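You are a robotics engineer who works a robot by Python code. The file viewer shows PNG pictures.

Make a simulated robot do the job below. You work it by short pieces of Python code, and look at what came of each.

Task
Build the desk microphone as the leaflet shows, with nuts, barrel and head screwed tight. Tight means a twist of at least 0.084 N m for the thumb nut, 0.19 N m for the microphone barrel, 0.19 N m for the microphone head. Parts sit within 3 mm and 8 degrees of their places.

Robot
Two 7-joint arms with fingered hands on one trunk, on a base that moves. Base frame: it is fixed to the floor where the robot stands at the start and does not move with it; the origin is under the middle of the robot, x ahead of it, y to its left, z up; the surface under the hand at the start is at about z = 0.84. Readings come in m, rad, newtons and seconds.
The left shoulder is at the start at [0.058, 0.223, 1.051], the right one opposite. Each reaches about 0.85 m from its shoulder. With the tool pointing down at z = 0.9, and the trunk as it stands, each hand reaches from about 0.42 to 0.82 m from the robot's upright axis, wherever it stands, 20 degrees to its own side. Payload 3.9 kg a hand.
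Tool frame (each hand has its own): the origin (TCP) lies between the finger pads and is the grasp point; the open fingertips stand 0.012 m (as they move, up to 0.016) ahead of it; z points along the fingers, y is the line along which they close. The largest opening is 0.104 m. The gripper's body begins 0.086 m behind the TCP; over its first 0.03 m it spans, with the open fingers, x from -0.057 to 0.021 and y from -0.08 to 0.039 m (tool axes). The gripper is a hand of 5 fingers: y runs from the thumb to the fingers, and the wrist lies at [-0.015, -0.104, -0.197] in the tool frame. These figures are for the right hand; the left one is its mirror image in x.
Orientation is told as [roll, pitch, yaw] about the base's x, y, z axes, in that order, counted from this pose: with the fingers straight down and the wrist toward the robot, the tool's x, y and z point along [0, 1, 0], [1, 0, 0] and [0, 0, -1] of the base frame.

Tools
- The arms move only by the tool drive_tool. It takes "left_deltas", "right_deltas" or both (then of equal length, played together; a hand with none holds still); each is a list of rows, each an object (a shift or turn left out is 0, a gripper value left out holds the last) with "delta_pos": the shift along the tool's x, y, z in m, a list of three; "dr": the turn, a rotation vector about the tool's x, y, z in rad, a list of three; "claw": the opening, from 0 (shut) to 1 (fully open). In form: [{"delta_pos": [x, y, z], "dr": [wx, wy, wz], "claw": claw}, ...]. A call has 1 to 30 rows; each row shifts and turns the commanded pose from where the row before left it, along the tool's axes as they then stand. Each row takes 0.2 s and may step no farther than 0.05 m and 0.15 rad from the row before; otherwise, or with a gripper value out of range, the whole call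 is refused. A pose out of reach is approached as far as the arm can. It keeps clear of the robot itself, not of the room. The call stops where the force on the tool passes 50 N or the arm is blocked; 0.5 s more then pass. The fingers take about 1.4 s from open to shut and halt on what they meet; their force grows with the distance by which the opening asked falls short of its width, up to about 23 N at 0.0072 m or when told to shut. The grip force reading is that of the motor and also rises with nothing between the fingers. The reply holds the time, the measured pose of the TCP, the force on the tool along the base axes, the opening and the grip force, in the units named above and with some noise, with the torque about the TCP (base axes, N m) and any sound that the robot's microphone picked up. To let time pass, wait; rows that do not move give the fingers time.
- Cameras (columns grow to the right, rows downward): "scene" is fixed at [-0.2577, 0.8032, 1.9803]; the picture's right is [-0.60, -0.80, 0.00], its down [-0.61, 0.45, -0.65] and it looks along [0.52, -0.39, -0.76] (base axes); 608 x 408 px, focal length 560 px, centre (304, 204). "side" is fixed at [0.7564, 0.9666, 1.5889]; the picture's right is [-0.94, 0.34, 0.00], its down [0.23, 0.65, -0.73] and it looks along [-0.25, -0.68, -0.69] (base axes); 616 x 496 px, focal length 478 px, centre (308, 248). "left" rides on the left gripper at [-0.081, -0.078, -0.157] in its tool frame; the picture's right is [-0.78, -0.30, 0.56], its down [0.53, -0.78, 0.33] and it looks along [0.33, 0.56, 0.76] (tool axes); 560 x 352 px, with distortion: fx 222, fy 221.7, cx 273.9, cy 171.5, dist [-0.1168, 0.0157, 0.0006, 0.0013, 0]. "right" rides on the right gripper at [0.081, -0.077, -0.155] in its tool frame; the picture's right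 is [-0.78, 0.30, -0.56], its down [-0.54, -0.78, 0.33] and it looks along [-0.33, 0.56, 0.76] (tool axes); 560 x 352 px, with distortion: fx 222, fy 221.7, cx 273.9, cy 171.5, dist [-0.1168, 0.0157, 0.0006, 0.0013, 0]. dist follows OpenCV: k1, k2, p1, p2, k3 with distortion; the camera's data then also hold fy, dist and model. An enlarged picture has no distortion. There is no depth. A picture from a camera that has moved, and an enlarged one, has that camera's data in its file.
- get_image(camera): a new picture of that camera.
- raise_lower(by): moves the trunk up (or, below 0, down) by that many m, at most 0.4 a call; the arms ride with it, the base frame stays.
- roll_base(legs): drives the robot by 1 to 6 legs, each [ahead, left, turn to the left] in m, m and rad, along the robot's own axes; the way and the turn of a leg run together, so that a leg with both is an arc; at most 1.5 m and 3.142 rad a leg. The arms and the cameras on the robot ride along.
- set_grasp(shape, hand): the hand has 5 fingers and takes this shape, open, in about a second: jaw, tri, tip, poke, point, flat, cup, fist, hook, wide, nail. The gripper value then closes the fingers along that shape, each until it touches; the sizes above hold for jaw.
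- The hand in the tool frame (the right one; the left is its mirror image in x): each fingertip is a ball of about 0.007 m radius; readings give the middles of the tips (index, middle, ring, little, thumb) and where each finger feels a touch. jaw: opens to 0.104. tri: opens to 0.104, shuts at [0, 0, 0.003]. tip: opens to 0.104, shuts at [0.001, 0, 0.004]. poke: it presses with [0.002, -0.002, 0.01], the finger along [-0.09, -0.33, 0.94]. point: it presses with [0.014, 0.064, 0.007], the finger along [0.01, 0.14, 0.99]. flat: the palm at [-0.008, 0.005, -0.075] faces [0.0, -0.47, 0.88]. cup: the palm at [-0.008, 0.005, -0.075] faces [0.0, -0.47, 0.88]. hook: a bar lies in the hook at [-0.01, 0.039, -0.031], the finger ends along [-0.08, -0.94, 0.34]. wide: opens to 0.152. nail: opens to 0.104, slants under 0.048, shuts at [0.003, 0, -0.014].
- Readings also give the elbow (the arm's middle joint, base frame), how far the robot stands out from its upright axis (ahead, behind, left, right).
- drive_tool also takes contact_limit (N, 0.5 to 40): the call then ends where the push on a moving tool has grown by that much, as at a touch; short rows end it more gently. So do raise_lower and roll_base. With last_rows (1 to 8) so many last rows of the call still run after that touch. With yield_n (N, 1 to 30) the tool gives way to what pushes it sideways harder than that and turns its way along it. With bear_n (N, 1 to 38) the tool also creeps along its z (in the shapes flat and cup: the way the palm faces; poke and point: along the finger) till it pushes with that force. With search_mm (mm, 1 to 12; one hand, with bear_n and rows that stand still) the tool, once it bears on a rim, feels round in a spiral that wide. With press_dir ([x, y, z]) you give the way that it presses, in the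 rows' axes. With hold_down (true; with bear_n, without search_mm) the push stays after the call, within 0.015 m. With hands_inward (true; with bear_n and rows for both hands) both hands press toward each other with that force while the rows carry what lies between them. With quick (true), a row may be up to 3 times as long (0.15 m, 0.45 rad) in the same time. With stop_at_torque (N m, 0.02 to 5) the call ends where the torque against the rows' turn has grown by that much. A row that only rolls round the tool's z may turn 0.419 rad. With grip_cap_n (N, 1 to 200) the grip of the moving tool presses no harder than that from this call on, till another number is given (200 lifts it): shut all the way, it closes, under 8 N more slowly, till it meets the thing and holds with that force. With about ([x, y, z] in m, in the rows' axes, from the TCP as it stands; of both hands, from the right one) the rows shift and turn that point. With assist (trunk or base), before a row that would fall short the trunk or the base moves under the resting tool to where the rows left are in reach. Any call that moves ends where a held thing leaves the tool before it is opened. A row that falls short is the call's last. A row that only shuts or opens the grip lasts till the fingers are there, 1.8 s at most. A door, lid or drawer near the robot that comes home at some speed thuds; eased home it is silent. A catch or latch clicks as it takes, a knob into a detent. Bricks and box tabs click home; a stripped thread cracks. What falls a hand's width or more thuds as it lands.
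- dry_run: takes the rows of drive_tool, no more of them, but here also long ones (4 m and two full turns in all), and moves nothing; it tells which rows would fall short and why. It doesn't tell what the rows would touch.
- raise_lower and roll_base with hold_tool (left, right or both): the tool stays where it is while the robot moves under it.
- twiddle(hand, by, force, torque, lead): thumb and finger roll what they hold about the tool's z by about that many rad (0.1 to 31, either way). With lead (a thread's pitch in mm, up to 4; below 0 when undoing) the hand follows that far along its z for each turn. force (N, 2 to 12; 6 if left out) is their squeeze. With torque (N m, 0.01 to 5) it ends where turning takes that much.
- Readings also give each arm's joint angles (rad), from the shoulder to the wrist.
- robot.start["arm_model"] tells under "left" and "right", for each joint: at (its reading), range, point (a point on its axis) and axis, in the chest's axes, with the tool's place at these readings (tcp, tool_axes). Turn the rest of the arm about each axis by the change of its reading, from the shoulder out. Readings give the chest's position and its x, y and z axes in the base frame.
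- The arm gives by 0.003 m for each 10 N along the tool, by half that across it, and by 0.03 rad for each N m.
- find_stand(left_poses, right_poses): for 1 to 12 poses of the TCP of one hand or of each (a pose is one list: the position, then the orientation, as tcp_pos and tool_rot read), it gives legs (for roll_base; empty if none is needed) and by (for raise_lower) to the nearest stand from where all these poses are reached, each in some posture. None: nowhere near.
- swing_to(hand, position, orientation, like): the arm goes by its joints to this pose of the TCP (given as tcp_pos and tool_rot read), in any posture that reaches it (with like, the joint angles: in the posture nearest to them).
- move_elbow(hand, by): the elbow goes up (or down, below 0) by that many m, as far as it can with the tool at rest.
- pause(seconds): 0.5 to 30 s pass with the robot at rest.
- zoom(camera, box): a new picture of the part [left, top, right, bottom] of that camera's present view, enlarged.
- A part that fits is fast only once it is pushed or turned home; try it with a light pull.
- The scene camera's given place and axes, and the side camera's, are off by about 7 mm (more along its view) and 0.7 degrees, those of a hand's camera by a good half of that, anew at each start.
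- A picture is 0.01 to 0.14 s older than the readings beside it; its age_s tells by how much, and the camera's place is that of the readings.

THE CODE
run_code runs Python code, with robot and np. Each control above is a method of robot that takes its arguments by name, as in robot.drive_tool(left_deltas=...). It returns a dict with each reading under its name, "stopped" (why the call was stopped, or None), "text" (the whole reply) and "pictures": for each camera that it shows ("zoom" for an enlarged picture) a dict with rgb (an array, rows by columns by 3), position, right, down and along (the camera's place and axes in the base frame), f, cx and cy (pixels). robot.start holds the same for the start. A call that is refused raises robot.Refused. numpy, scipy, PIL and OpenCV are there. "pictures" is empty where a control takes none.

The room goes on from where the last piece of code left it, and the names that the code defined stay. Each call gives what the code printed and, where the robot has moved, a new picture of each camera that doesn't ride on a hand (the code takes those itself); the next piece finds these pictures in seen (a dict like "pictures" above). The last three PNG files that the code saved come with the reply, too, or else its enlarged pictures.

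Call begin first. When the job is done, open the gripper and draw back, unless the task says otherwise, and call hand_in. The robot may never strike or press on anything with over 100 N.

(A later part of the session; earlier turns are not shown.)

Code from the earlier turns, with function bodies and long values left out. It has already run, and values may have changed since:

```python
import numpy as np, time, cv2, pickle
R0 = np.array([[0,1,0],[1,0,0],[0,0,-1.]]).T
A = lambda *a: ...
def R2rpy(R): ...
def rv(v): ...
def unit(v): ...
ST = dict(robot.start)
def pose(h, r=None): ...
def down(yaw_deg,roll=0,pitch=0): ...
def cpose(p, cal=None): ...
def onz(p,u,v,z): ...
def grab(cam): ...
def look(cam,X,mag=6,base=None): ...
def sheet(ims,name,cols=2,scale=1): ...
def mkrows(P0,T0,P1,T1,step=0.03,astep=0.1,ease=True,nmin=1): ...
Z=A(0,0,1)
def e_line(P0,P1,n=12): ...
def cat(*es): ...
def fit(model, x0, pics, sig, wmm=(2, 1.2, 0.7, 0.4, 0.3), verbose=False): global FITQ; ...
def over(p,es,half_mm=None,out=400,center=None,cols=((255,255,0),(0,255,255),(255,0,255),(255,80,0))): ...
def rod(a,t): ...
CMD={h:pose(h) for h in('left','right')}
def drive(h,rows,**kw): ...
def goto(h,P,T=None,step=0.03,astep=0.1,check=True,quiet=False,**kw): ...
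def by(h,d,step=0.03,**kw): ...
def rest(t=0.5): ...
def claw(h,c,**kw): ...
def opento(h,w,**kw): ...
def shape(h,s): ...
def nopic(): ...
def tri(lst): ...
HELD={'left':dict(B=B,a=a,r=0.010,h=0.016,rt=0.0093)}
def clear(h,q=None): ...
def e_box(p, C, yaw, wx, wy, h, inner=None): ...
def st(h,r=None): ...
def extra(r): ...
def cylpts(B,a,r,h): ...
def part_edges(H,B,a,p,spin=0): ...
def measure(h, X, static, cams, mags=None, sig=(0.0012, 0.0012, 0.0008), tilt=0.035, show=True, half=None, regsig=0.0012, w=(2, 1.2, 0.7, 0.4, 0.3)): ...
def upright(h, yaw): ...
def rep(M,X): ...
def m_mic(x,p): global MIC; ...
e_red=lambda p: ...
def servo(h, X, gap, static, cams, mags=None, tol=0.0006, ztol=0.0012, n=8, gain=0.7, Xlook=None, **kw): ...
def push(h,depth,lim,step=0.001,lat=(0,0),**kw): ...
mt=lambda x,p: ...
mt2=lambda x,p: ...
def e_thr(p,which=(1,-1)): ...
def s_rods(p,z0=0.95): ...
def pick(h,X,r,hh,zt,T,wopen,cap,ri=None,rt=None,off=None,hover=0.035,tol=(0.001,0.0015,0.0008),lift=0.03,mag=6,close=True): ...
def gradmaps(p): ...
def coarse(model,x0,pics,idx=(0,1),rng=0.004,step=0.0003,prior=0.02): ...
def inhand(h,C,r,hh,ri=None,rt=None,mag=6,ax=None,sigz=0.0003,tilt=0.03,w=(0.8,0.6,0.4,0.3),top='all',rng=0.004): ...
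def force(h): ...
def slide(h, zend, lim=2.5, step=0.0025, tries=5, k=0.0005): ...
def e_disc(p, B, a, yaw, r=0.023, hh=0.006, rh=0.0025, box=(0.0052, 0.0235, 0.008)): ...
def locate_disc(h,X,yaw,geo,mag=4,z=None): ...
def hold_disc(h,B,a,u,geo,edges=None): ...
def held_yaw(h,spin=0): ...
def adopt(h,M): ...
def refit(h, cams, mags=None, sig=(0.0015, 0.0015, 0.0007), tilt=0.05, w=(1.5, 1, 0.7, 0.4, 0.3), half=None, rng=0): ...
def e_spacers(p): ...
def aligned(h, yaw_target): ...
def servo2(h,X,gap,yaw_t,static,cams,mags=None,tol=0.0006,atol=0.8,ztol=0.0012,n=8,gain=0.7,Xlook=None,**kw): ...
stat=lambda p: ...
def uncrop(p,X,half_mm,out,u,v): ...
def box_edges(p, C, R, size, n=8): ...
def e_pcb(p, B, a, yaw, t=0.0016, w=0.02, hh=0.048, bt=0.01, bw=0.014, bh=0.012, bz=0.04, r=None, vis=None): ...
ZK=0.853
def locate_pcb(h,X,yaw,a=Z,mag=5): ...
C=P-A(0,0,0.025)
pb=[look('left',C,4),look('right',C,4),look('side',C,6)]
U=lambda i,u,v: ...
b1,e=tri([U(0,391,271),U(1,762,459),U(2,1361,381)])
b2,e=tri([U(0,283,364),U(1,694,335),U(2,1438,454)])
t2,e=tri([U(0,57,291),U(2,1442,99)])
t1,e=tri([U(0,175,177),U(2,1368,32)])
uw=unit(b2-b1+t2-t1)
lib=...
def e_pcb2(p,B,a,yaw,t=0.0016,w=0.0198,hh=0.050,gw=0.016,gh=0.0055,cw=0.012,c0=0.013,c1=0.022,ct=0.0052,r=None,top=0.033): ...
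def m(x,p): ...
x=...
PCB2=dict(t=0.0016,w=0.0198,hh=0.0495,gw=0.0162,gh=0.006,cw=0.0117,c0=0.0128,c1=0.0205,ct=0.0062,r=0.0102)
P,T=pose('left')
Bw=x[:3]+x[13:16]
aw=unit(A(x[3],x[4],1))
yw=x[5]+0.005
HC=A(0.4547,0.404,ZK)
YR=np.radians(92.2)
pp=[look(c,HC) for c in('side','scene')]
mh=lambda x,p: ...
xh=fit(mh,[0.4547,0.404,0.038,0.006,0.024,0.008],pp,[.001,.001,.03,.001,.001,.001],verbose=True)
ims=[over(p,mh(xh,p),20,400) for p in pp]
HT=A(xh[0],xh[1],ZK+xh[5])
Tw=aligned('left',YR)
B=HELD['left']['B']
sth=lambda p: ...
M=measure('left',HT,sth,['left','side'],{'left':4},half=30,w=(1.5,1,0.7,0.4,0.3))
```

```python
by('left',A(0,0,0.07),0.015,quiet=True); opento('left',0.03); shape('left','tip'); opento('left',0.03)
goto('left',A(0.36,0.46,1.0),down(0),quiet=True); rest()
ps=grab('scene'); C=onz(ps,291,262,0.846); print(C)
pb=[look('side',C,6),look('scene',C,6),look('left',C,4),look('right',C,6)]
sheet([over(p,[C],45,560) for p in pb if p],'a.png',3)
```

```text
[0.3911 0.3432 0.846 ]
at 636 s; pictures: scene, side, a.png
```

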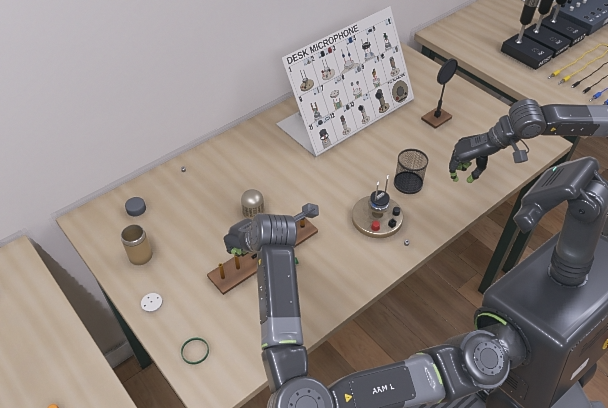

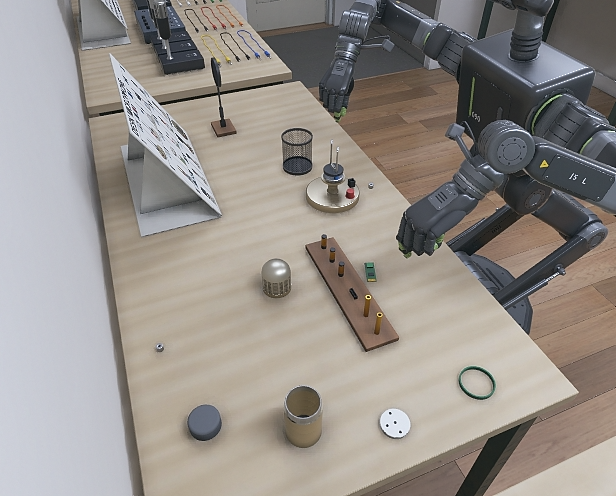

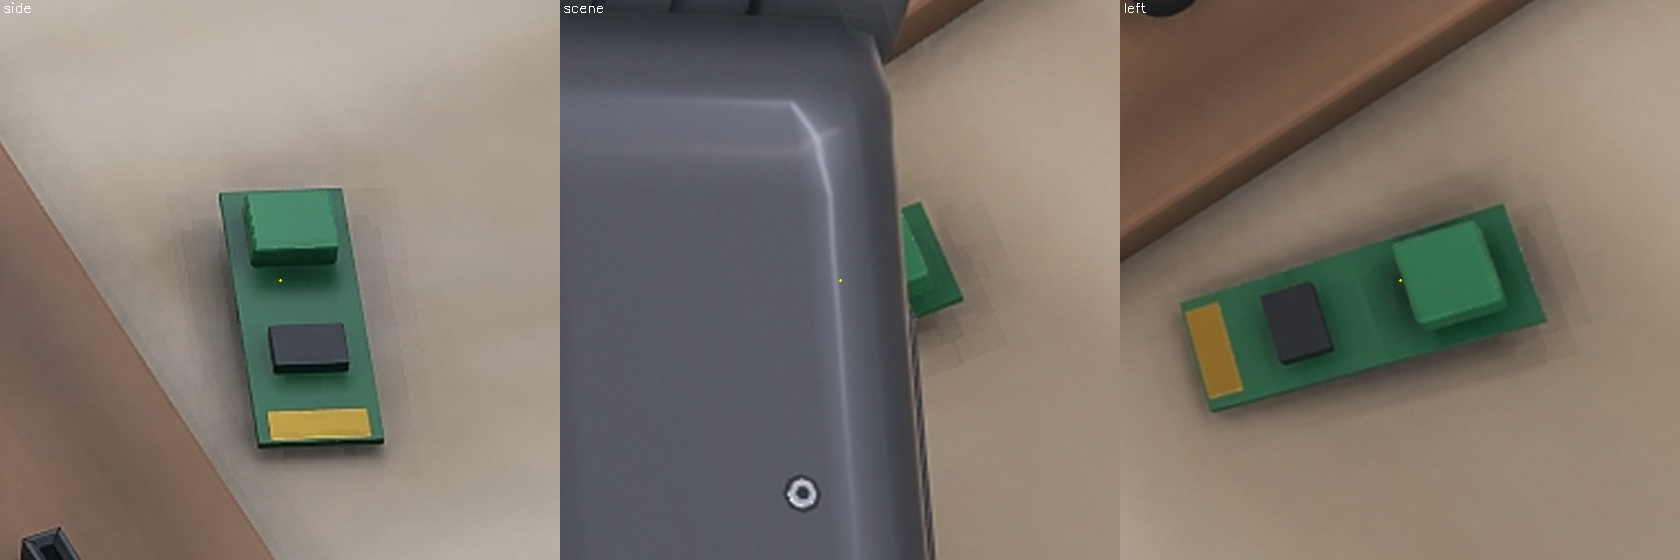

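```python
U=lambda i,u,v: uncrop(pb[i],C,45,560,u%560,v)
cs=[tri([U(0,220,194),U(2,1504,205),U(1,920,203)]),tri([U(0,342,189),U(2,1546,321),U(1,963,299)]),tri([U(0,258,443),U(2,1181,302)]),tri([U(0,384,439),U(2,1212,410)])]
for c_,e in cs: print(c_,e)
topm=(cs[0][0]+cs[1][0])/2; botm=(cs[2][0]+cs[3][0])/2; ax=unit(topm-botm); print(botm,ax,np.degrees(np.arctan2(-ax[1],-ax[0])))
def handover(Pl,yaw=-45,roll=-45):
    TL=rod(Z,np.radians(yaw))@rod(A(1,0,0),np.radians(roll))@R0
    TR=np.c_[-TL[:,1],-TL[:,2],TL[:,0]]
    G=Pl+TL@A(-0.016,0,-0.008)
    return TL,TR,G-TR@A(0,0,0.0037)
for Pl,yaw,roll in [(A(0.32,0.24,0.95),-45,-45),(A(0.33,0.22,0.96),-55,-45),(A(0.33,0.22,0.96),-55,-60)]:
    TL,TR,Pr=handover(Pl,yaw,roll)
    rl=mkrows(*pose('left'),Pl,TL,1,1,False,nmin=12); rr=mkrows(*pose('right'),Pr-TR[:,2]*0.06,TR,1,1,False,nmin=12)
    rl+= [{}]*6; rr+=[{'delta_pos':[0,0,0.01]}]*6
    print(Pl,np.degrees(R2rpy(TR)).round(),robot.dry_run(left_deltas=rl,right_deltas=rr)['text'].split('fingertips')[0][:400])
nopic()
```

```text
[0.3933 0.325  0.8488] [0.3 0.7 0.5]
[0.3742 0.3309 0.849 ] [0.4 0.6 0.3]
[0.4078 0.372  0.8428] [0.3 0.3]
[0.3886 0.3777 0.8427] [0.3 0.3]
[0.3982 0.3749 0.8428] [-0.2931 -0.948   0.1243] 72.821741146195
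[0.32 0.24 0.95] [  0. -45.  45.] right hand would fall short: row 12, 13, 14, 15, 16, 17, 18 (row 12: joint 5 at its end (1 is at the shoulder); short by 0.004 m and 0.017 rad; another posture of the arm reaches the last pose; with assist the robot looks for a place from which the rows are in reach)
left 
[0.33 0.22 0.96] [  0. -45.  35.] right hand would fall short: row 14, 15, 16, 17, 18 (row 14: joint 5 at its end (1 is at the shoulder); short by 0.005 m and 0.0 rad; another posture of the arm reaches the last pose; with assist the robot looks for a place from which the rows are in reach)
left 
[0.33 0.22 0.96] [  0. -30.  35.] every row is in reach
left
at 636 s; pictures: scene, side, a.png
```

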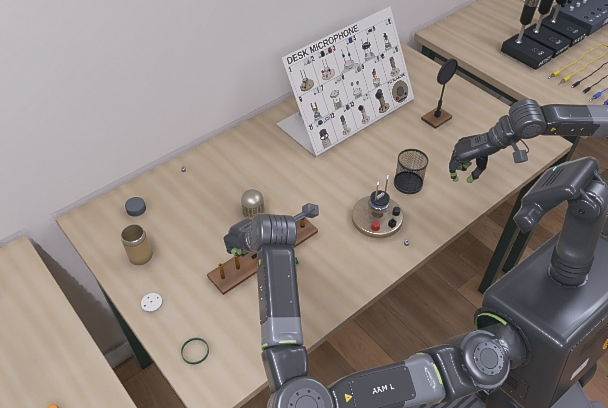

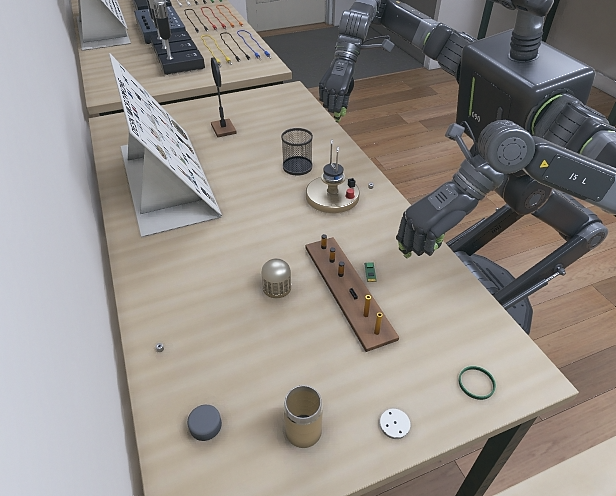

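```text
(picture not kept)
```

```python
G=botm+ax*0.0405; T1=down(-17)
shape('left','poke'); rest(); print(ST['left_fingertips'])
tipo=A(-0.002,-0.002,0.010)
goto('left',A(G[0],G[1],0.90)-T1@tipo,T1,quiet=True); goto('left',A(G[0],G[1],0.862)-T1@tipo,T1,step=0.01); rest()
P,T=pose('left'); ims=[over(look(c,G,5),[G,P+T@tipo],40,400) for c in('left','side')]
sheet(ims,'a.png')
```

```text
[[-0.002, 0.0014, 0.0031], [0.0082, -0.003, -0.047], [0.025, -0.0074, -0.0546], [0.0375, -0.0084, -0.06], [-0.0059, -0.0032, -0.041]]
l p=[0.3895 0.3369 0.8732] rpy=[ -0.2  -0.1 -16.8] F=[ 0.8 -0.1  0.1] T=[0.0, -0.04, -0.02] w=0.0 g=0.0
at 642 s; pictures: scene, side, a.png
```

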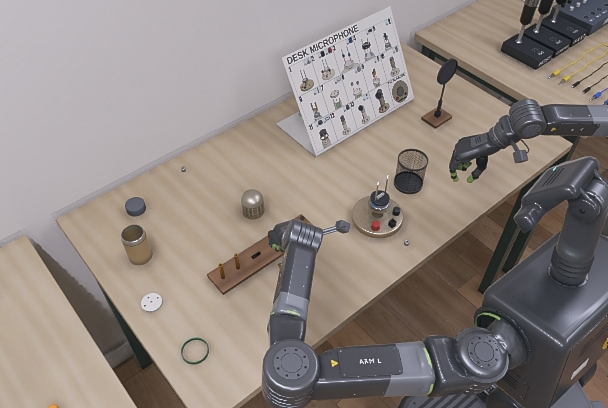

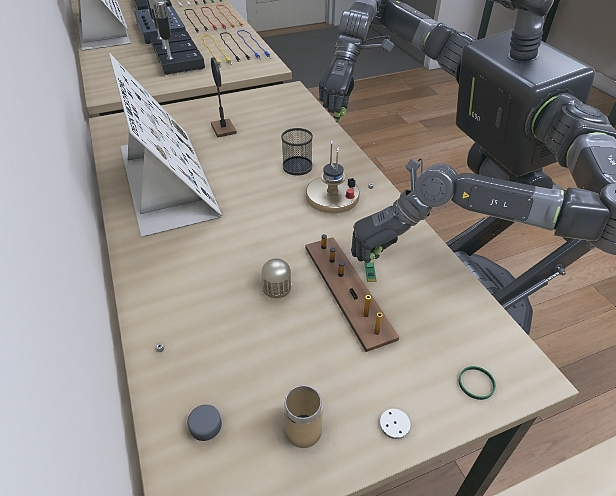

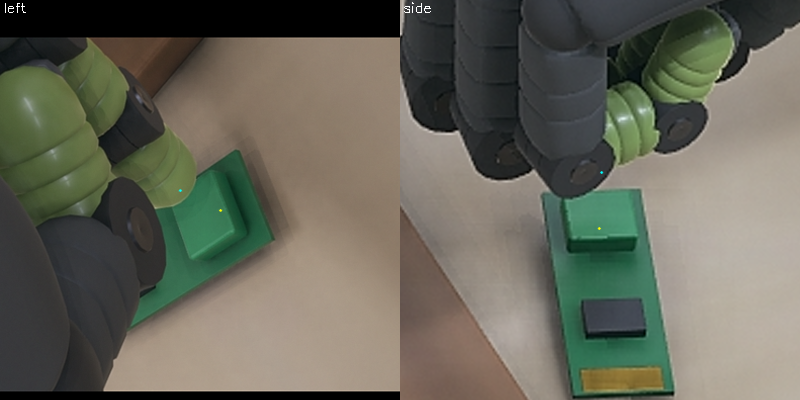

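```python
d=T1@A(0,-0.004,0)
push('left',0.016,2,lat=d[:2]); print(ST.get('left_touch'))
P,T=CMD['left']; rows=[{}]*3+[{'delta_pos':(T.T@A(-0.004,-0.002,0)).tolist()}]*15
r=drive('left',rows,bear_n=2.5,press_dir=[0,0,1]); print(st('left'),extra(r))
by('left',A(0,0,0.05),0.01,quiet=True); shape('left','nail'); opento('left',0.032); rest()
P,T=pose('left'); C=A(P[0],P[1]+0.012,0.846)
pb=[look('side',C,6),look('left',C,4)]
sheet([over(p,[C],45,560) for p in pb if p],'a.png',3); print(ST['left_fingertips'])
```

```text
l p=[0.3849 0.3382 0.8633] rpy=[ -0.2  -0.1 -16.8] F=[ 0.2 -0.   0.5] T=[-0.01, 0.0, -0.01] w=0.0 g=0.1 | stopped in row 13 (left hand): touch 
None
l p=[0.3251 0.3075 0.8503] rpy=[ -0.2  -0.2 -16.8] F=[-0.1 -0.1  0.3] T=[0.02, -0.01, 0.01] w=0.0 g=0.1 
[[-0.0028, 0.0226, -0.0141], [0.0094, -0.0049, -0.0472], [0.0248, -0.0069, -0.0553], [0.0372, -0.0078, -0.0615], [-0.002, -0.0242, -0.0147]]
at 655 s; pictures: scene, side, a.png
```

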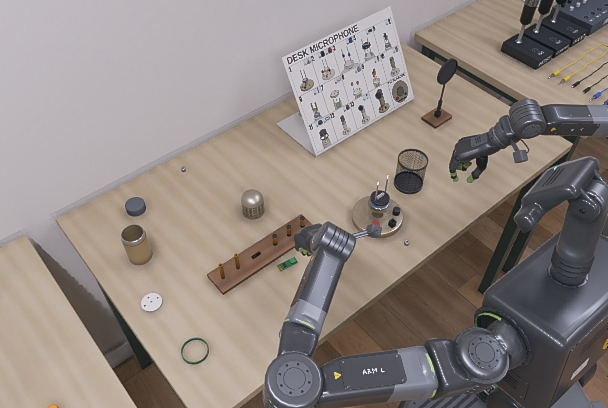

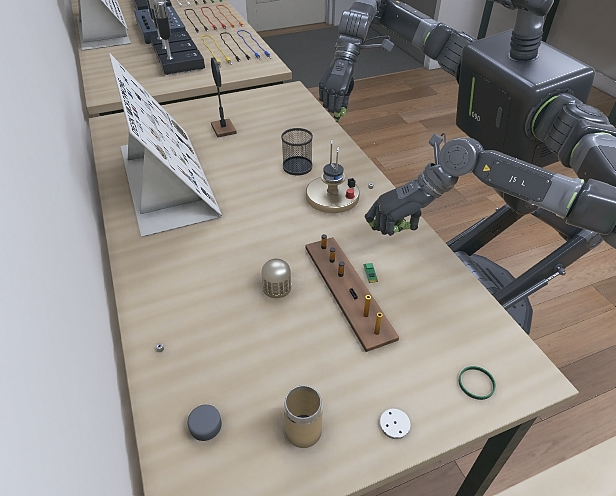

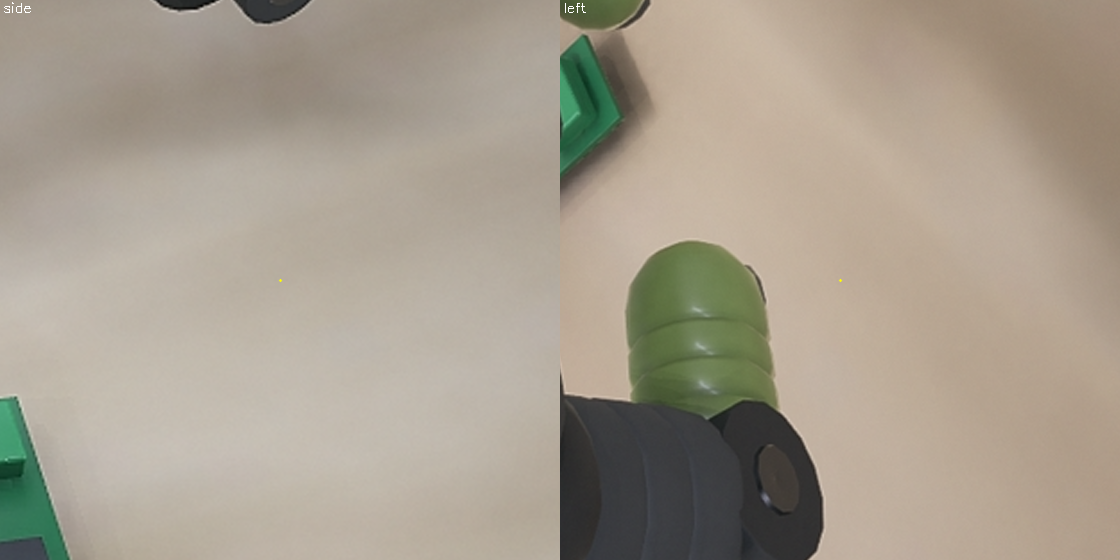

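```python
lib = r'''
def e_pcb3(p,B,R,t=0.0016,w=0.0198,hh=0.0495,gw=0.0162,gh=0.006,cw=0.0117,c0=0.0128,c1=0.0205,ct=0.0058,bt=0.0098,bw=0.0138,b0=0.0345,b1=0.0465):
    # R columns: normal, width, axis (contacts -> block); any pose
    o,_=cpose(p); v=R.T@(o-B-R[:,2]*0.025); s,sy,sz=np.where(v>0,1,-1)
    c=lambda x,y,z: B+R@A(s*x,sy*y,z); zn,zf=(hh,0) if sz>0 else (0,hh)
    es=[e_line(c(-t/2,w/2,0),c(-t/2,w/2,hh),24),e_line(c(t/2,-w/2,0),c(t/2,-w/2,hh),24),e_line(c(t/2,w/2,zf),c(t/2,-w/2,zf),14),e_line(c(-t/2,w/2,zn),c(-t/2,-w/2,zn),14),
        e_line(c(t/2,gw/2,gh),c(t/2,-gw/2,gh),10),e_line(c(t/2,gw/2,0),c(t/2,gw/2,gh),4),e_line(c(t/2,-gw/2,0),c(t/2,-gw/2,gh),4)]
    for th,ww,z0,z1 in[(ct,cw,c0,c1),(bt,bw,b0,b1)]:
        zn,zf=(z1,z0) if sz>0 else (z0,z1)
        es+=[e_line(c(th/2,ww/2,zf),c(th/2,-ww/2,zf),7),e_line(c(th/2,-ww/2,z0),c(th/2,-ww/2,z1),6),e_line(c(t/2,ww/2,zn),c(t/2,-ww/2,zn),7),e_line(c(t/2,ww/2,z0),c(t/2,ww/2,z1),6)]
    return cat(*es)
def fit_pcb(pics,B,R,rng=0.004,sigp=0.002,sigr=0.06,free=(),rots=(0,),rax=Z):
    def un(x):
        R2=rv(x[3:6])@R; return B+R[:,2]*0.025+x[:3]-R2[:,2]*0.025,R2
    def m(x,p):
        B2,R2=un(x); return e_pcb3(p,B2+(x[6+3*free.index(p['cam']):][:3] if p['cam'] in free else 0),R2)
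    best=None
    for a in rots:
        x=np.zeros(6+3*len(free)); x[3:6]=rax*np.radians(a)
        if rng: x=coarse(m,x,pics,rng=rng,step=0.0004 if rng<0.007 else 0.0007)
        x=fit(m,x,pics,np.r_[np.ones(3)*sigp,np.ones(3)*sigr,[0.001]*(3*len(free))],(2,1.2,0.7,0.4,0.3))
        if best is None or sum(FITQ)>sum(best[0]): best=(list(FITQ),x)
    q,x=best; B2,R2=un(x); print(' pcb q',q,'free',(x[6:]*1000).round(1))
    return B2,R2,[over(p,m(x,p),36,450) for p in pics],x[6:]
'''
open('lib11.py','a').write(lib); exec(lib)
shape('left','tip'); opento('left',0.028)
goto('left',A(0.385,0.34,0.91),down(-15),quiet=True); rest()
n_=unit(np.cross(np.cross(ax,Z),ax)); Rp=np.c_[n_,np.cross(ax,n_),ax]
pics=[look('side',botm+ax*0.025),look('left',botm+ax*0.025,4)]
Bp,Rp,ims,fr=fit_pcb(pics,botm-A(0,0,0.0008),Rp,rng=0.008,rots=(0,5,10),free=('left',),sigp=A(.002,.002,.0005)); print(Bp,Rp[:,2],Rp[:,0],np.degrees(np.arctan2(-Rp[1,2],-Rp[0,2])))
sheet(ims,'a.png')
```

```text
pcb q [0.83, 0.45] free [-0.9  0.7  0.3]
[0.3955 0.3773 0.8419] [-0.1671 -0.9773  0.1306] [0.0116 0.1305 0.9914] 80.29705698548793
at 660 s; pictures: scene, side, a.png
```

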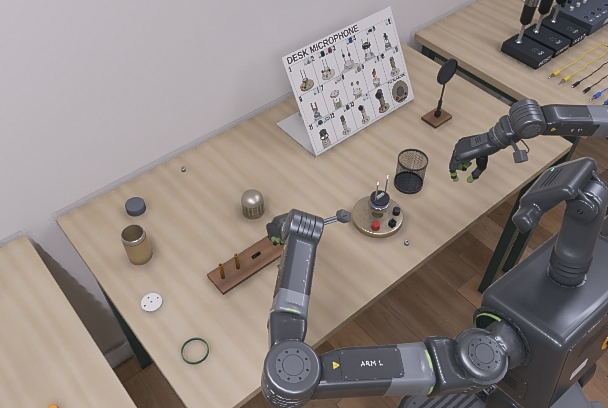

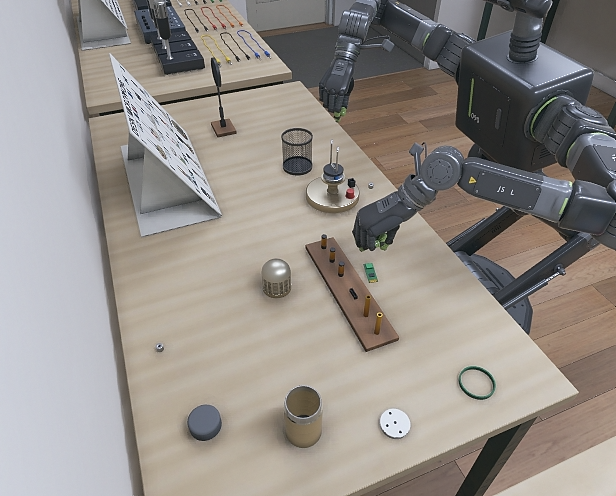

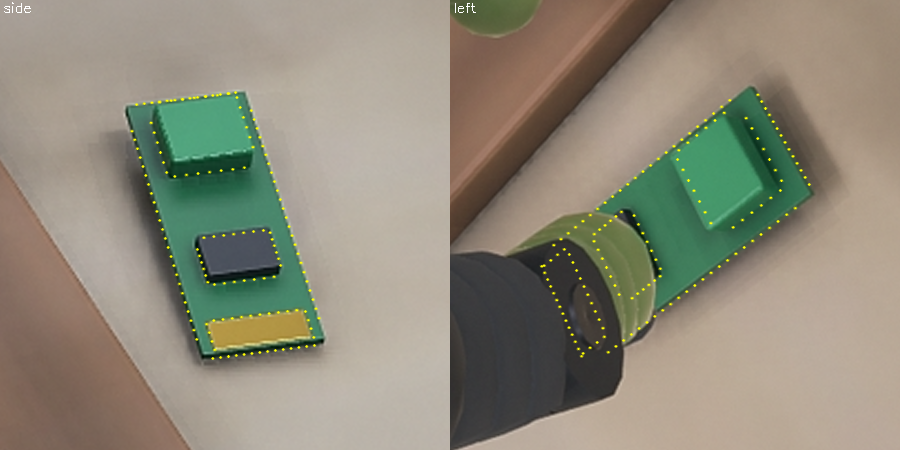

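```python
G=Bp+Rp[:,2]*0.037+fr[:3]; T1=down(-9.7)
goto('left',A(G[0],G[1],0.872),T1,step=0.012,quiet=True); rest(); e=G-pose('left')[0]
s=push('left',0.017,2,step=0.002,lat=e[:2]*0.6)
print(pose('left')[0]-G)
claw('left',0,grip_cap_n=2); rest(); print(st('left'),ST.get('left_touch'))
P,T=pose('left'); im0=over(look('left',P,4),[P],36,450)
r=by('left',A(-0.06,-0.03,0),0.005,contact_limit=4)
opento('left',0.032); by('left',A(0,0,0.05),0.01,quiet=True); shape('left','nail'); opento('left',0.032); rest()
B0=Bp+A(-0.06,-0.03,0)
pics=[look('side',B0+Rp[:,2]*0.025),look('left',B0+Rp[:,2]*0.025,4)]
Bp,Rp,ims,fr=fit_pcb(pics,B0,Rp,rng=0.008,rots=(0,-7,7),free=('left',),sigp=A(.002,.002,.0005)); print(Bp,Rp[:,2],Rp[:,0],np.degrees(np.arctan2(-Rp[1,2],-Rp[0,2])))
sheet([im0]+ims,'a.png',3)
```

```text
l p=[0.3893 0.3403 0.8538] rpy=[ 0.1  0.2 -9.8] F=[-0.   0.1  0.3] T=[0.01, 0.01, 0.02] w=0.0292 g=0.1 | None 
[ 0.0009 -0.0015  0.0068]
l p=[0.3888 0.3408 0.8555] rpy=[ 0.1  0.2 -9.8] F=[-0.1 -0.1  0.9] T=[0.01, -0.02, 0.04] w=0.0118 g=2.1 [[-0.0006, 0.0076, 0.0068], None, None, None, [0.0003, -0.0086, 0.0048]]
l p=[0.3291 0.3124 0.8567] rpy=[ 0.1  0.2 -9.8] F=[ 0.2 -1.2  1.4] T=[0.03, 0.01, -0.01] w=0.0094 g=2.2 
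 pcb q [0.77, 0.52] free [-0.8  0.8  0.9]
[0.336  0.3491 0.8424] [-0.1885 -0.9738  0.1272] [0.0161 0.1264 0.9918] 79.0460578173205
at 677 s; pictures: scene, side, a.png
```

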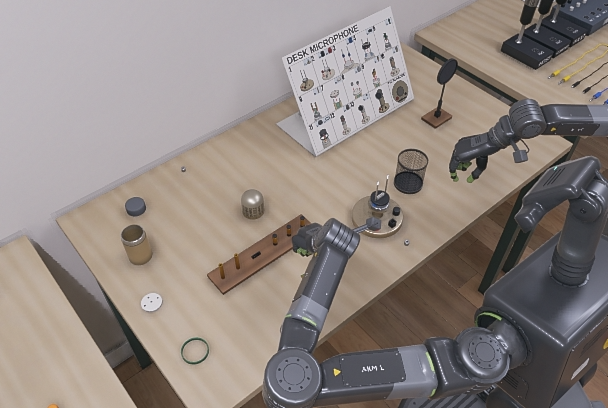

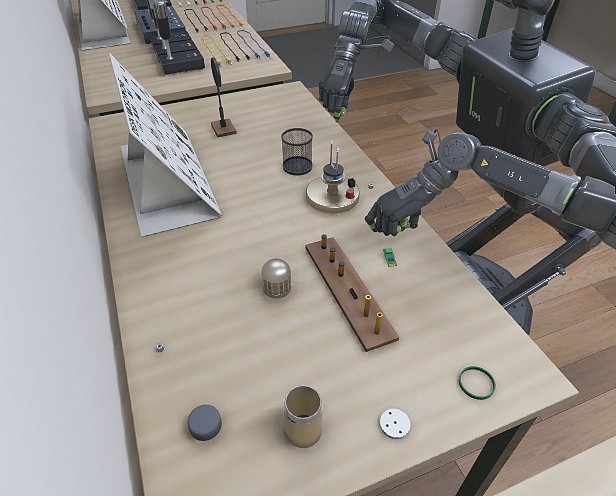

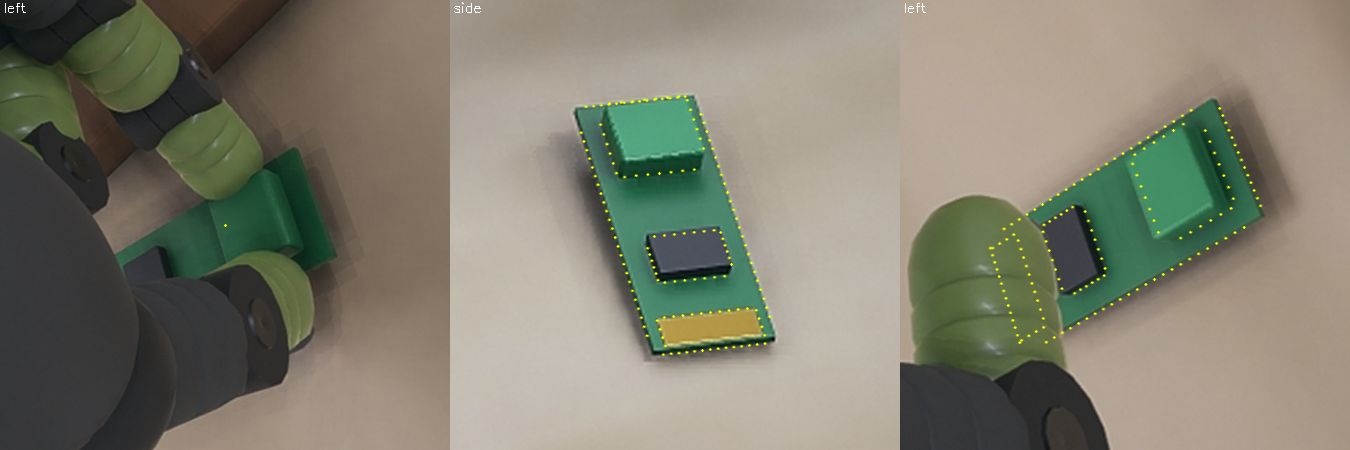

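```python
T1=down(-11); OFFN=A(-0.0025,-0.0005,0)
G=Bp+Rp[:,2]*0.025+fr[:3]
goto('left',A(G[0],G[1],0.852)-T1@OFFN,T1,step=0.012,quiet=True); rest()
P,T=pose('left'); e=G-P-T@OFFN; print(e)
push('left',0.02,2.5,step=0.0015,lat=e[:2]*0.7)
r=drive('left',[{}]*5,bear_n=3); print(st('left'),extra(r),ST.get('left_touch'))
r=drive('left',[{'claw':0.0},{},{}],bear_n=3,grip_cap_n=5); print(st('left'),extra(r),ST.get('left_touch'),ST['left_fingertips'][0],ST['left_fingertips'][4])
by('left',A(0,0,0.012),0.004); rest(1); print(st('left'),ST.get('left_touch'))
P,T=pose('left'); C=P+T@A(0,0,-0.008)
sheet([over(look(c,C,4 if c=='left' else 6),[C],36,450) for c in('left','side')],'a.png',3)
```

```text
[-0.0008 -0.0014 -0.007 ]
l p=[0.3317 0.3263 0.833 ] rpy=[ -0.1  -0.1 -10.9] F=[-0.6 -0.2  0.3] T=[0.04, -0.01, -0.01] w=0.0321 g=0.1 | None 
l p=[0.331  0.3256 0.8323] rpy=[ -0.2  -0.2 -10.8] F=[0.7 0.4 2.3] T=[0.0, -0.08, 0.03] w=0.0324 g=0.1  [[-0.0056, 0.0191, -0.0077], None, None, None, None]
l p=[0.3309 0.3261 0.8324] rpy=[ -0.1  -0.1 -10.9] F=[ 0.  -0.3  2.7] T=[-0.01, -0.03, 0.01] w=0.0153 g=5.4  [[-0.0037, 0.0117, -0.0124], None, None, None, [-0.0025, -0.0112, -0.0128]] [-0.0033, 0.0134, -0.0136] [-0.0032, -0.016, -0.0147]
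l p=[0.3314 0.3259 0.8422] rpy=[ -0.1  -0.1 -10.9] F=[ 0.  -0.1  0. ] T=[0.0, -0.02, 0.01] w=0.0007 g=0.0 STOP=stopped in row 5 (left hand): the held thing left the tool 
l p=[0.3313 0.3258 0.842 ] rpy=[ -0.1   0.1 -10.9] F=[-0.3 -0.3  0.3] T=[0.03, -0.02, 0.01] w=0.0001 g=4.8 None
at 688 s; pictures: scene, side, a.png
```

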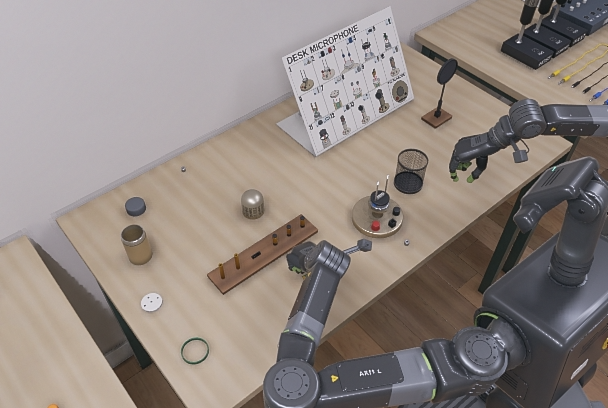

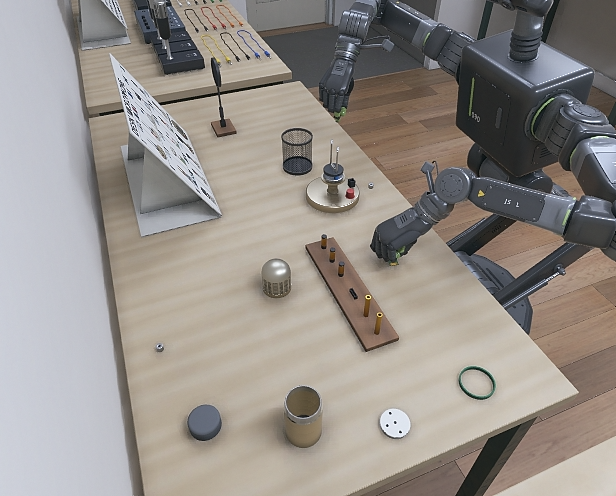

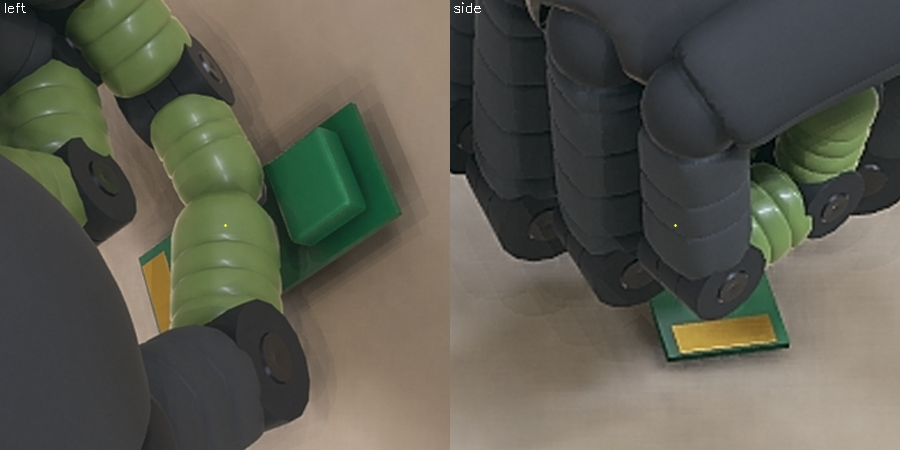

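```python
opento('left',0.032); by('left',A(0,0,0.04),0.01,quiet=True); rest()
pics=[look('side',Bp+Rp[:,2]*0.025),look('left',Bp+Rp[:,2]*0.025,4)]
Bp,Rp,ims,fr=fit_pcb(pics,Bp,Rp,rng=0.005,rots=(0,-7,7),free=('left',),sigp=A(.002,.002,.0005)); az=np.degrees(np.arctan2(-Rp[1,2],-Rp[0,2])); print(Bp,Rp[:,2],az)
T1=down(az-90); G=Bp+Rp[:,2]*0.012+fr[:3]
goto('left',A(G[0],G[1],0.848)-T1@OFFN,T1,step=0.012,quiet=True); rest()
P,T=pose('left'); e=G-P-T@OFFN; print(e)
push('left',0.017,2.5,step=0.0015,lat=e[:2]*0.7)
r=drive('left',[{}]*8,bear_n=4); print(st('left'),extra(r),ST.get('left_touch'))
r=drive('left',[{'claw':0.0},{},{}],bear_n=4,grip_cap_n=15); print(st('left'),extra(r),ST.get('left_touch'),ST['left_fingertips'][0],ST['left_fingertips'][4])
P,T=pose('left'); C=P+T@A(0,0,-0.008)
sheet(ims[:1]+[over(look(c,C,4 if c=='left' else 6),[C],36,450) for c in('left','side')],'a.png',3)
```

```text
pcb q [0.6, 0.53] free [-0.6  0.5  0.7]
[0.332  0.3482 0.8428] [-0.1794 -0.9766  0.119 ] 79.59004966039863
[-0.0002  0.     -0.003 ]
l p=[0.3283 0.3408 0.8334] rpy=[ -0.2   0.  -10.3] F=[0.3 0.7 2.4] T=[-0.01, -0.02, 0.02] w=0.0324 g=0.0 | None 
l p=[0.3281 0.3406 0.8338] rpy=[ -0.1  -0.1 -10.3] F=[0.8 0.6 4.3] T=[-0.02, -0.06, 0.0] w=0.0322 g=0.1  [[-0.0047, 0.0201, -0.0074], None, None, None, None]
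l p=[0.3285 0.3395 0.8341] rpy=[ -0.1   0.1 -10.4] F=[-0.5  0.1  5.3] T=[-0.01, 0.0, -0.02] w=0.0143 g=5.3  [[-0.0025, 0.0093, -0.0105], None, None, None, [-0.0024, -0.0109, -0.0097]] [-0.0022, 0.0145, -0.0136] [-0.0029, -0.0151, -0.0154]
at 700 s; pictures: scene, side, a.png
```

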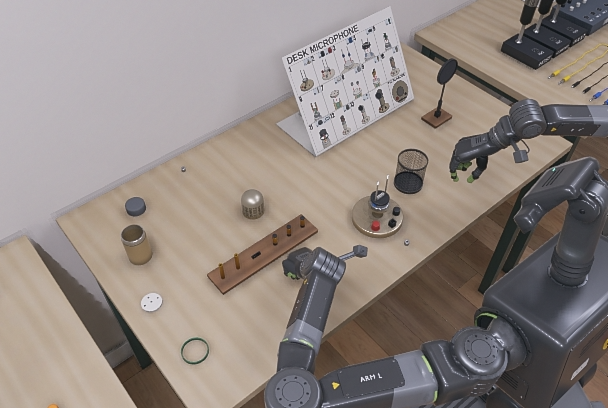

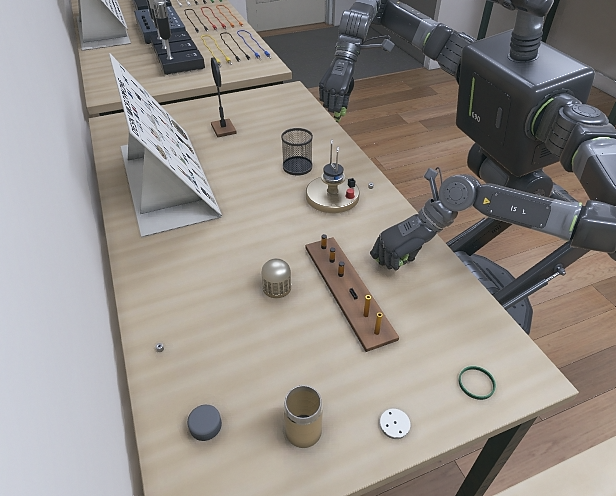

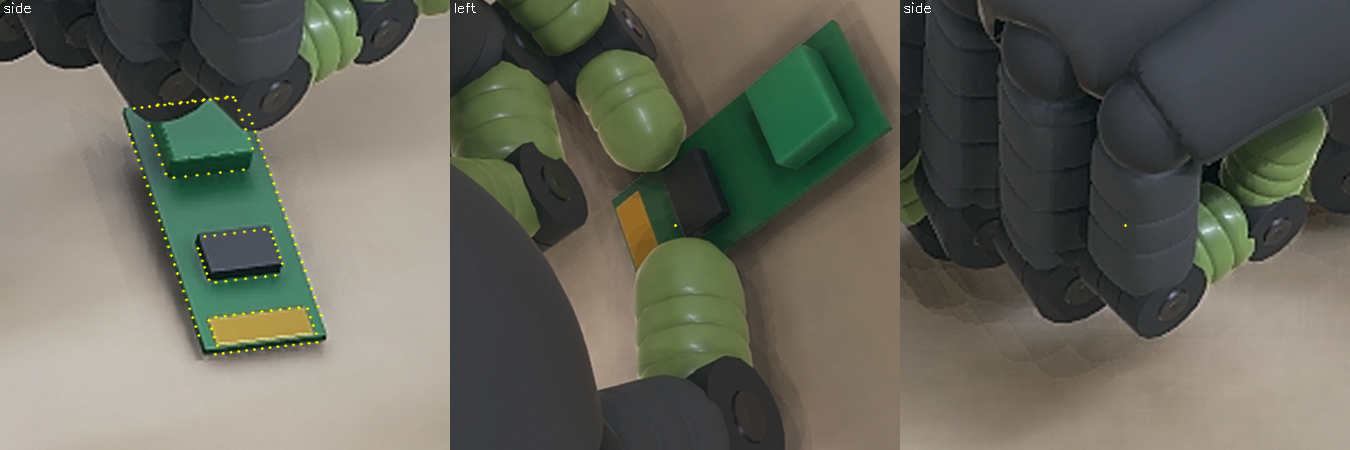

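```python
for k in range(2):
    r=drive('left',[{'claw':0.0},{},{},{}],grip_cap_n=15); print(st('left'),extra(r),ST.get('left_touch'),ST['left_fingertips'][0],ST['left_fingertips'][4])
r=by('left',A(0,0,0.008),0.003); rest(1); print(st('left'),ST.get('left_touch'))
P,T=pose('left'); C=P+T@A(0,0,-0.008)
sheet([over(look(c,C,4 if c=='left' else 6),[C],36,450) for c in('left','side')],'a.png',3)
```

```text
l p=[0.3289 0.3395 0.834 ] rpy=[ -0.1   0.1 -10.4] F=[-0.3  0.3  4.8] T=[0.03, 0.04, -0.03] w=0.0136 g=5.5  [[-0.0029, 0.0093, -0.0107], None, None, None, [-0.0013, -0.0107, -0.0095]] [-0.0029, 0.0129, -0.014] [-0.0029, -0.0151, -0.0154]
l p=[0.3293 0.3417 0.8328] rpy=[ -0.1   0.1 -10.4] F=[ 0.8 -0.1  4.4] T=[-0.05, 0.04, 0.01] w=0.0136 g=5.0  [[-0.0031, 0.0084, -0.0105], None, None, None, [-0.0014, -0.0121, -0.0099]] [-0.0029, 0.0129, -0.014] [-0.0029, -0.0151, -0.0154]
l p=[0.3285 0.3389 0.8391] rpy=[ -0.2   0.2 -10.4] F=[-0.2  0.4  0.2] T=[0.01, 0.0, 0.02] w=0.0108 g=4.6 
l p=[0.3286 0.339  0.8389] rpy=[ -0.2   0.2 -10.3] F=[-0.1 -0.  -0.1] T=[-0.04, 0.0, 0.02] w=0.0108 g=4.9 [[-0.0031, 0.0071, -0.0094], None, None, None, [-0.0042, -0.0118, -0.01]]
at 704 s; pictures: scene, side, a.png
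```

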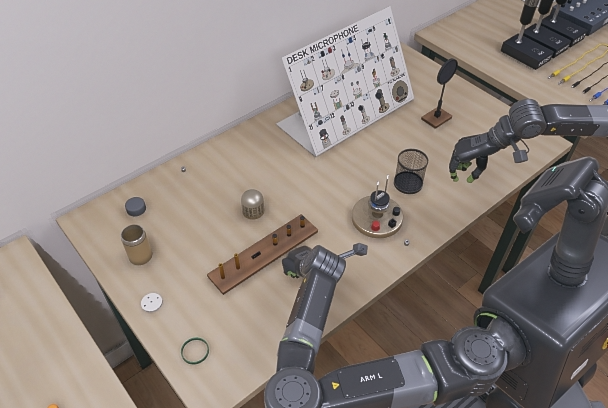

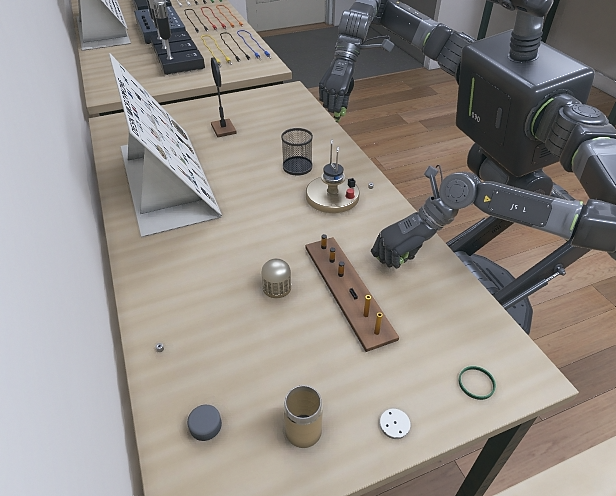

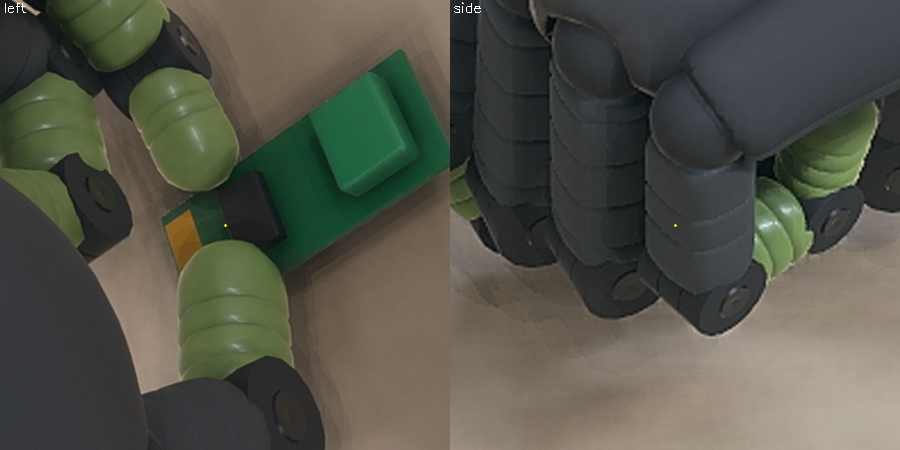

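```python
r=by('left',A(0,0,0.012),0.004); rest(1); print(st('left'),ST.get('left_touch'))
P,T=pose('left'); C=P+T@A(-0.012,0,-0.008)
pics=[look(c,C,4 if c=='left' else 6) for c in('left','right','scene')]
sheet([over(p,[C],40,450) for p in pics if p],'a.png',3)
```

```text
l p=[0.3281 0.3401 0.8507] rpy=[ -0.2   0.2 -10.4] F=[-0.4 -0.6  1. ] T=[-0.02, 0.02, 0.0] w=0.0108 g=4.7 
l p=[0.3281 0.3402 0.8507] rpy=[ -0.2   0.2 -10.3] F=[ 0. -0.  0.] T=[0.01, 0.0, -0.02] w=0.0108 g=5.2 [[-0.0024, 0.0064, -0.0101], None, None, None, [-0.004, -0.0116, -0.0091]]
at 707 s; pictures: scene, side, a.png
```

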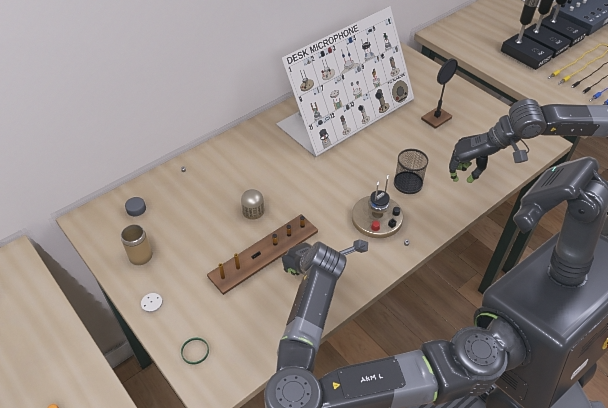

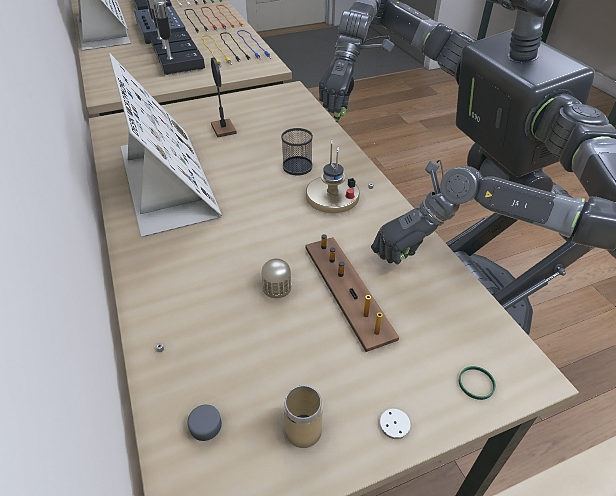

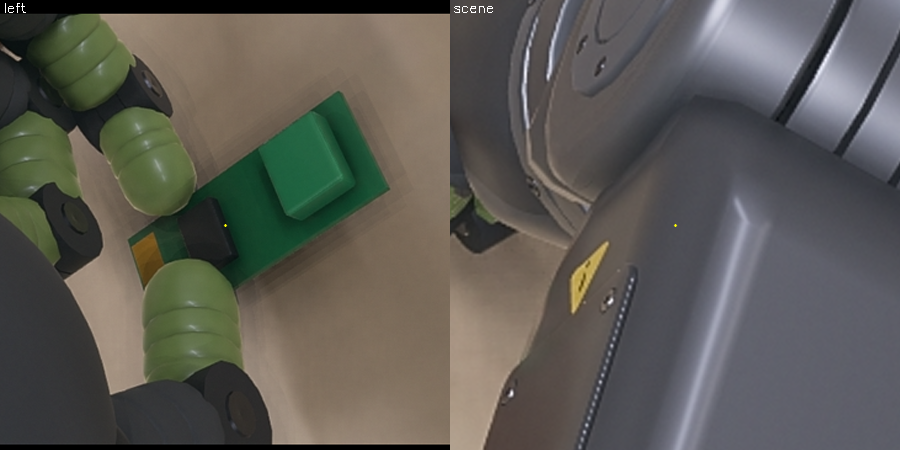

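```python
P,T=pose('left')
Rl=np.c_[A(0,0,-1),A(0,1,0),A(-1,0,0)]; Rl[:,1]=np.cross(Rl[:,2],Rl[:,0])
Bw,Rw,ims,_=fit_pcb(pics[:1],P+T@A(0.011,-0.002,-0.0085),T@Rl,rng=0.005,sigp=A(.002,.002,.0005),rots=(0,-5,5)); BL=T.T@(Bw-P); RL=T.T@Rw; print(BL,RL)
Pl=A(0.305,0.24,0.93); TL,TR,Pr=handover(Pl,-55,-60)
goto('left',A(0.31,0.28,0.90),None,step=0.012,quiet=True)
goto('left',Pl,TL,step=0.012,astep=0.06); print(clear('left'))
opento('right',0.026)
goto('right',A(0.25,-0.08,1.06),down(40),quiet=True)
P,T=pose('left'); Bw=P+T@BL; Rw=T@RL; G=Bw+Rw[:,2]*0.041
goto('right',G+Rw[:,2]*0.11+A(0,-0.05,0.0),TR,quiet=True)
goto('right',G+Rw[:,2]*0.05,TR,step=0.015); rest(); print(clear('right'),ST.get('left_touch'))
pics=[look(c,G,6 if c in('side','scene') else 4) for c in('left','right','side','scene')]
sheet(ims+[over(p,e_pcb3(p,Bw,Rw),40,450) for p in pics if p],'a.png',3)
```

```text
pcb q [0.58] free []
[ 0.0075 -0.0019 -0.0083] [[ 0.0112 -0.0417 -0.9991]
 [ 0.0481 -0.998   0.0422]
 [-0.9988 -0.0485 -0.0092]]
l p=[0.3039 0.2403 0.9285] rpy=[-59.8  -0.1 -54.8] F=[ 0.5 -0.4 -0.9] T=[-0.01, 0.03, 0.01] w=0.0089 g=5.3 
rack 56mm
r p=[0.2772 0.2176 1.0063] rpy=[  0.3 -30.2  34.7] F=[ 0.3  0.5 -0.7] T=[-0.01, -0.01, 0.0] w=0.0269 g=0.0 
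mic 191mm [[-0.0019, 0.0074, -0.0084], None, None, None, [-0.0038, -0.0121, -0.0082]]
at 723 s; pictures: scene, side, a.png
```

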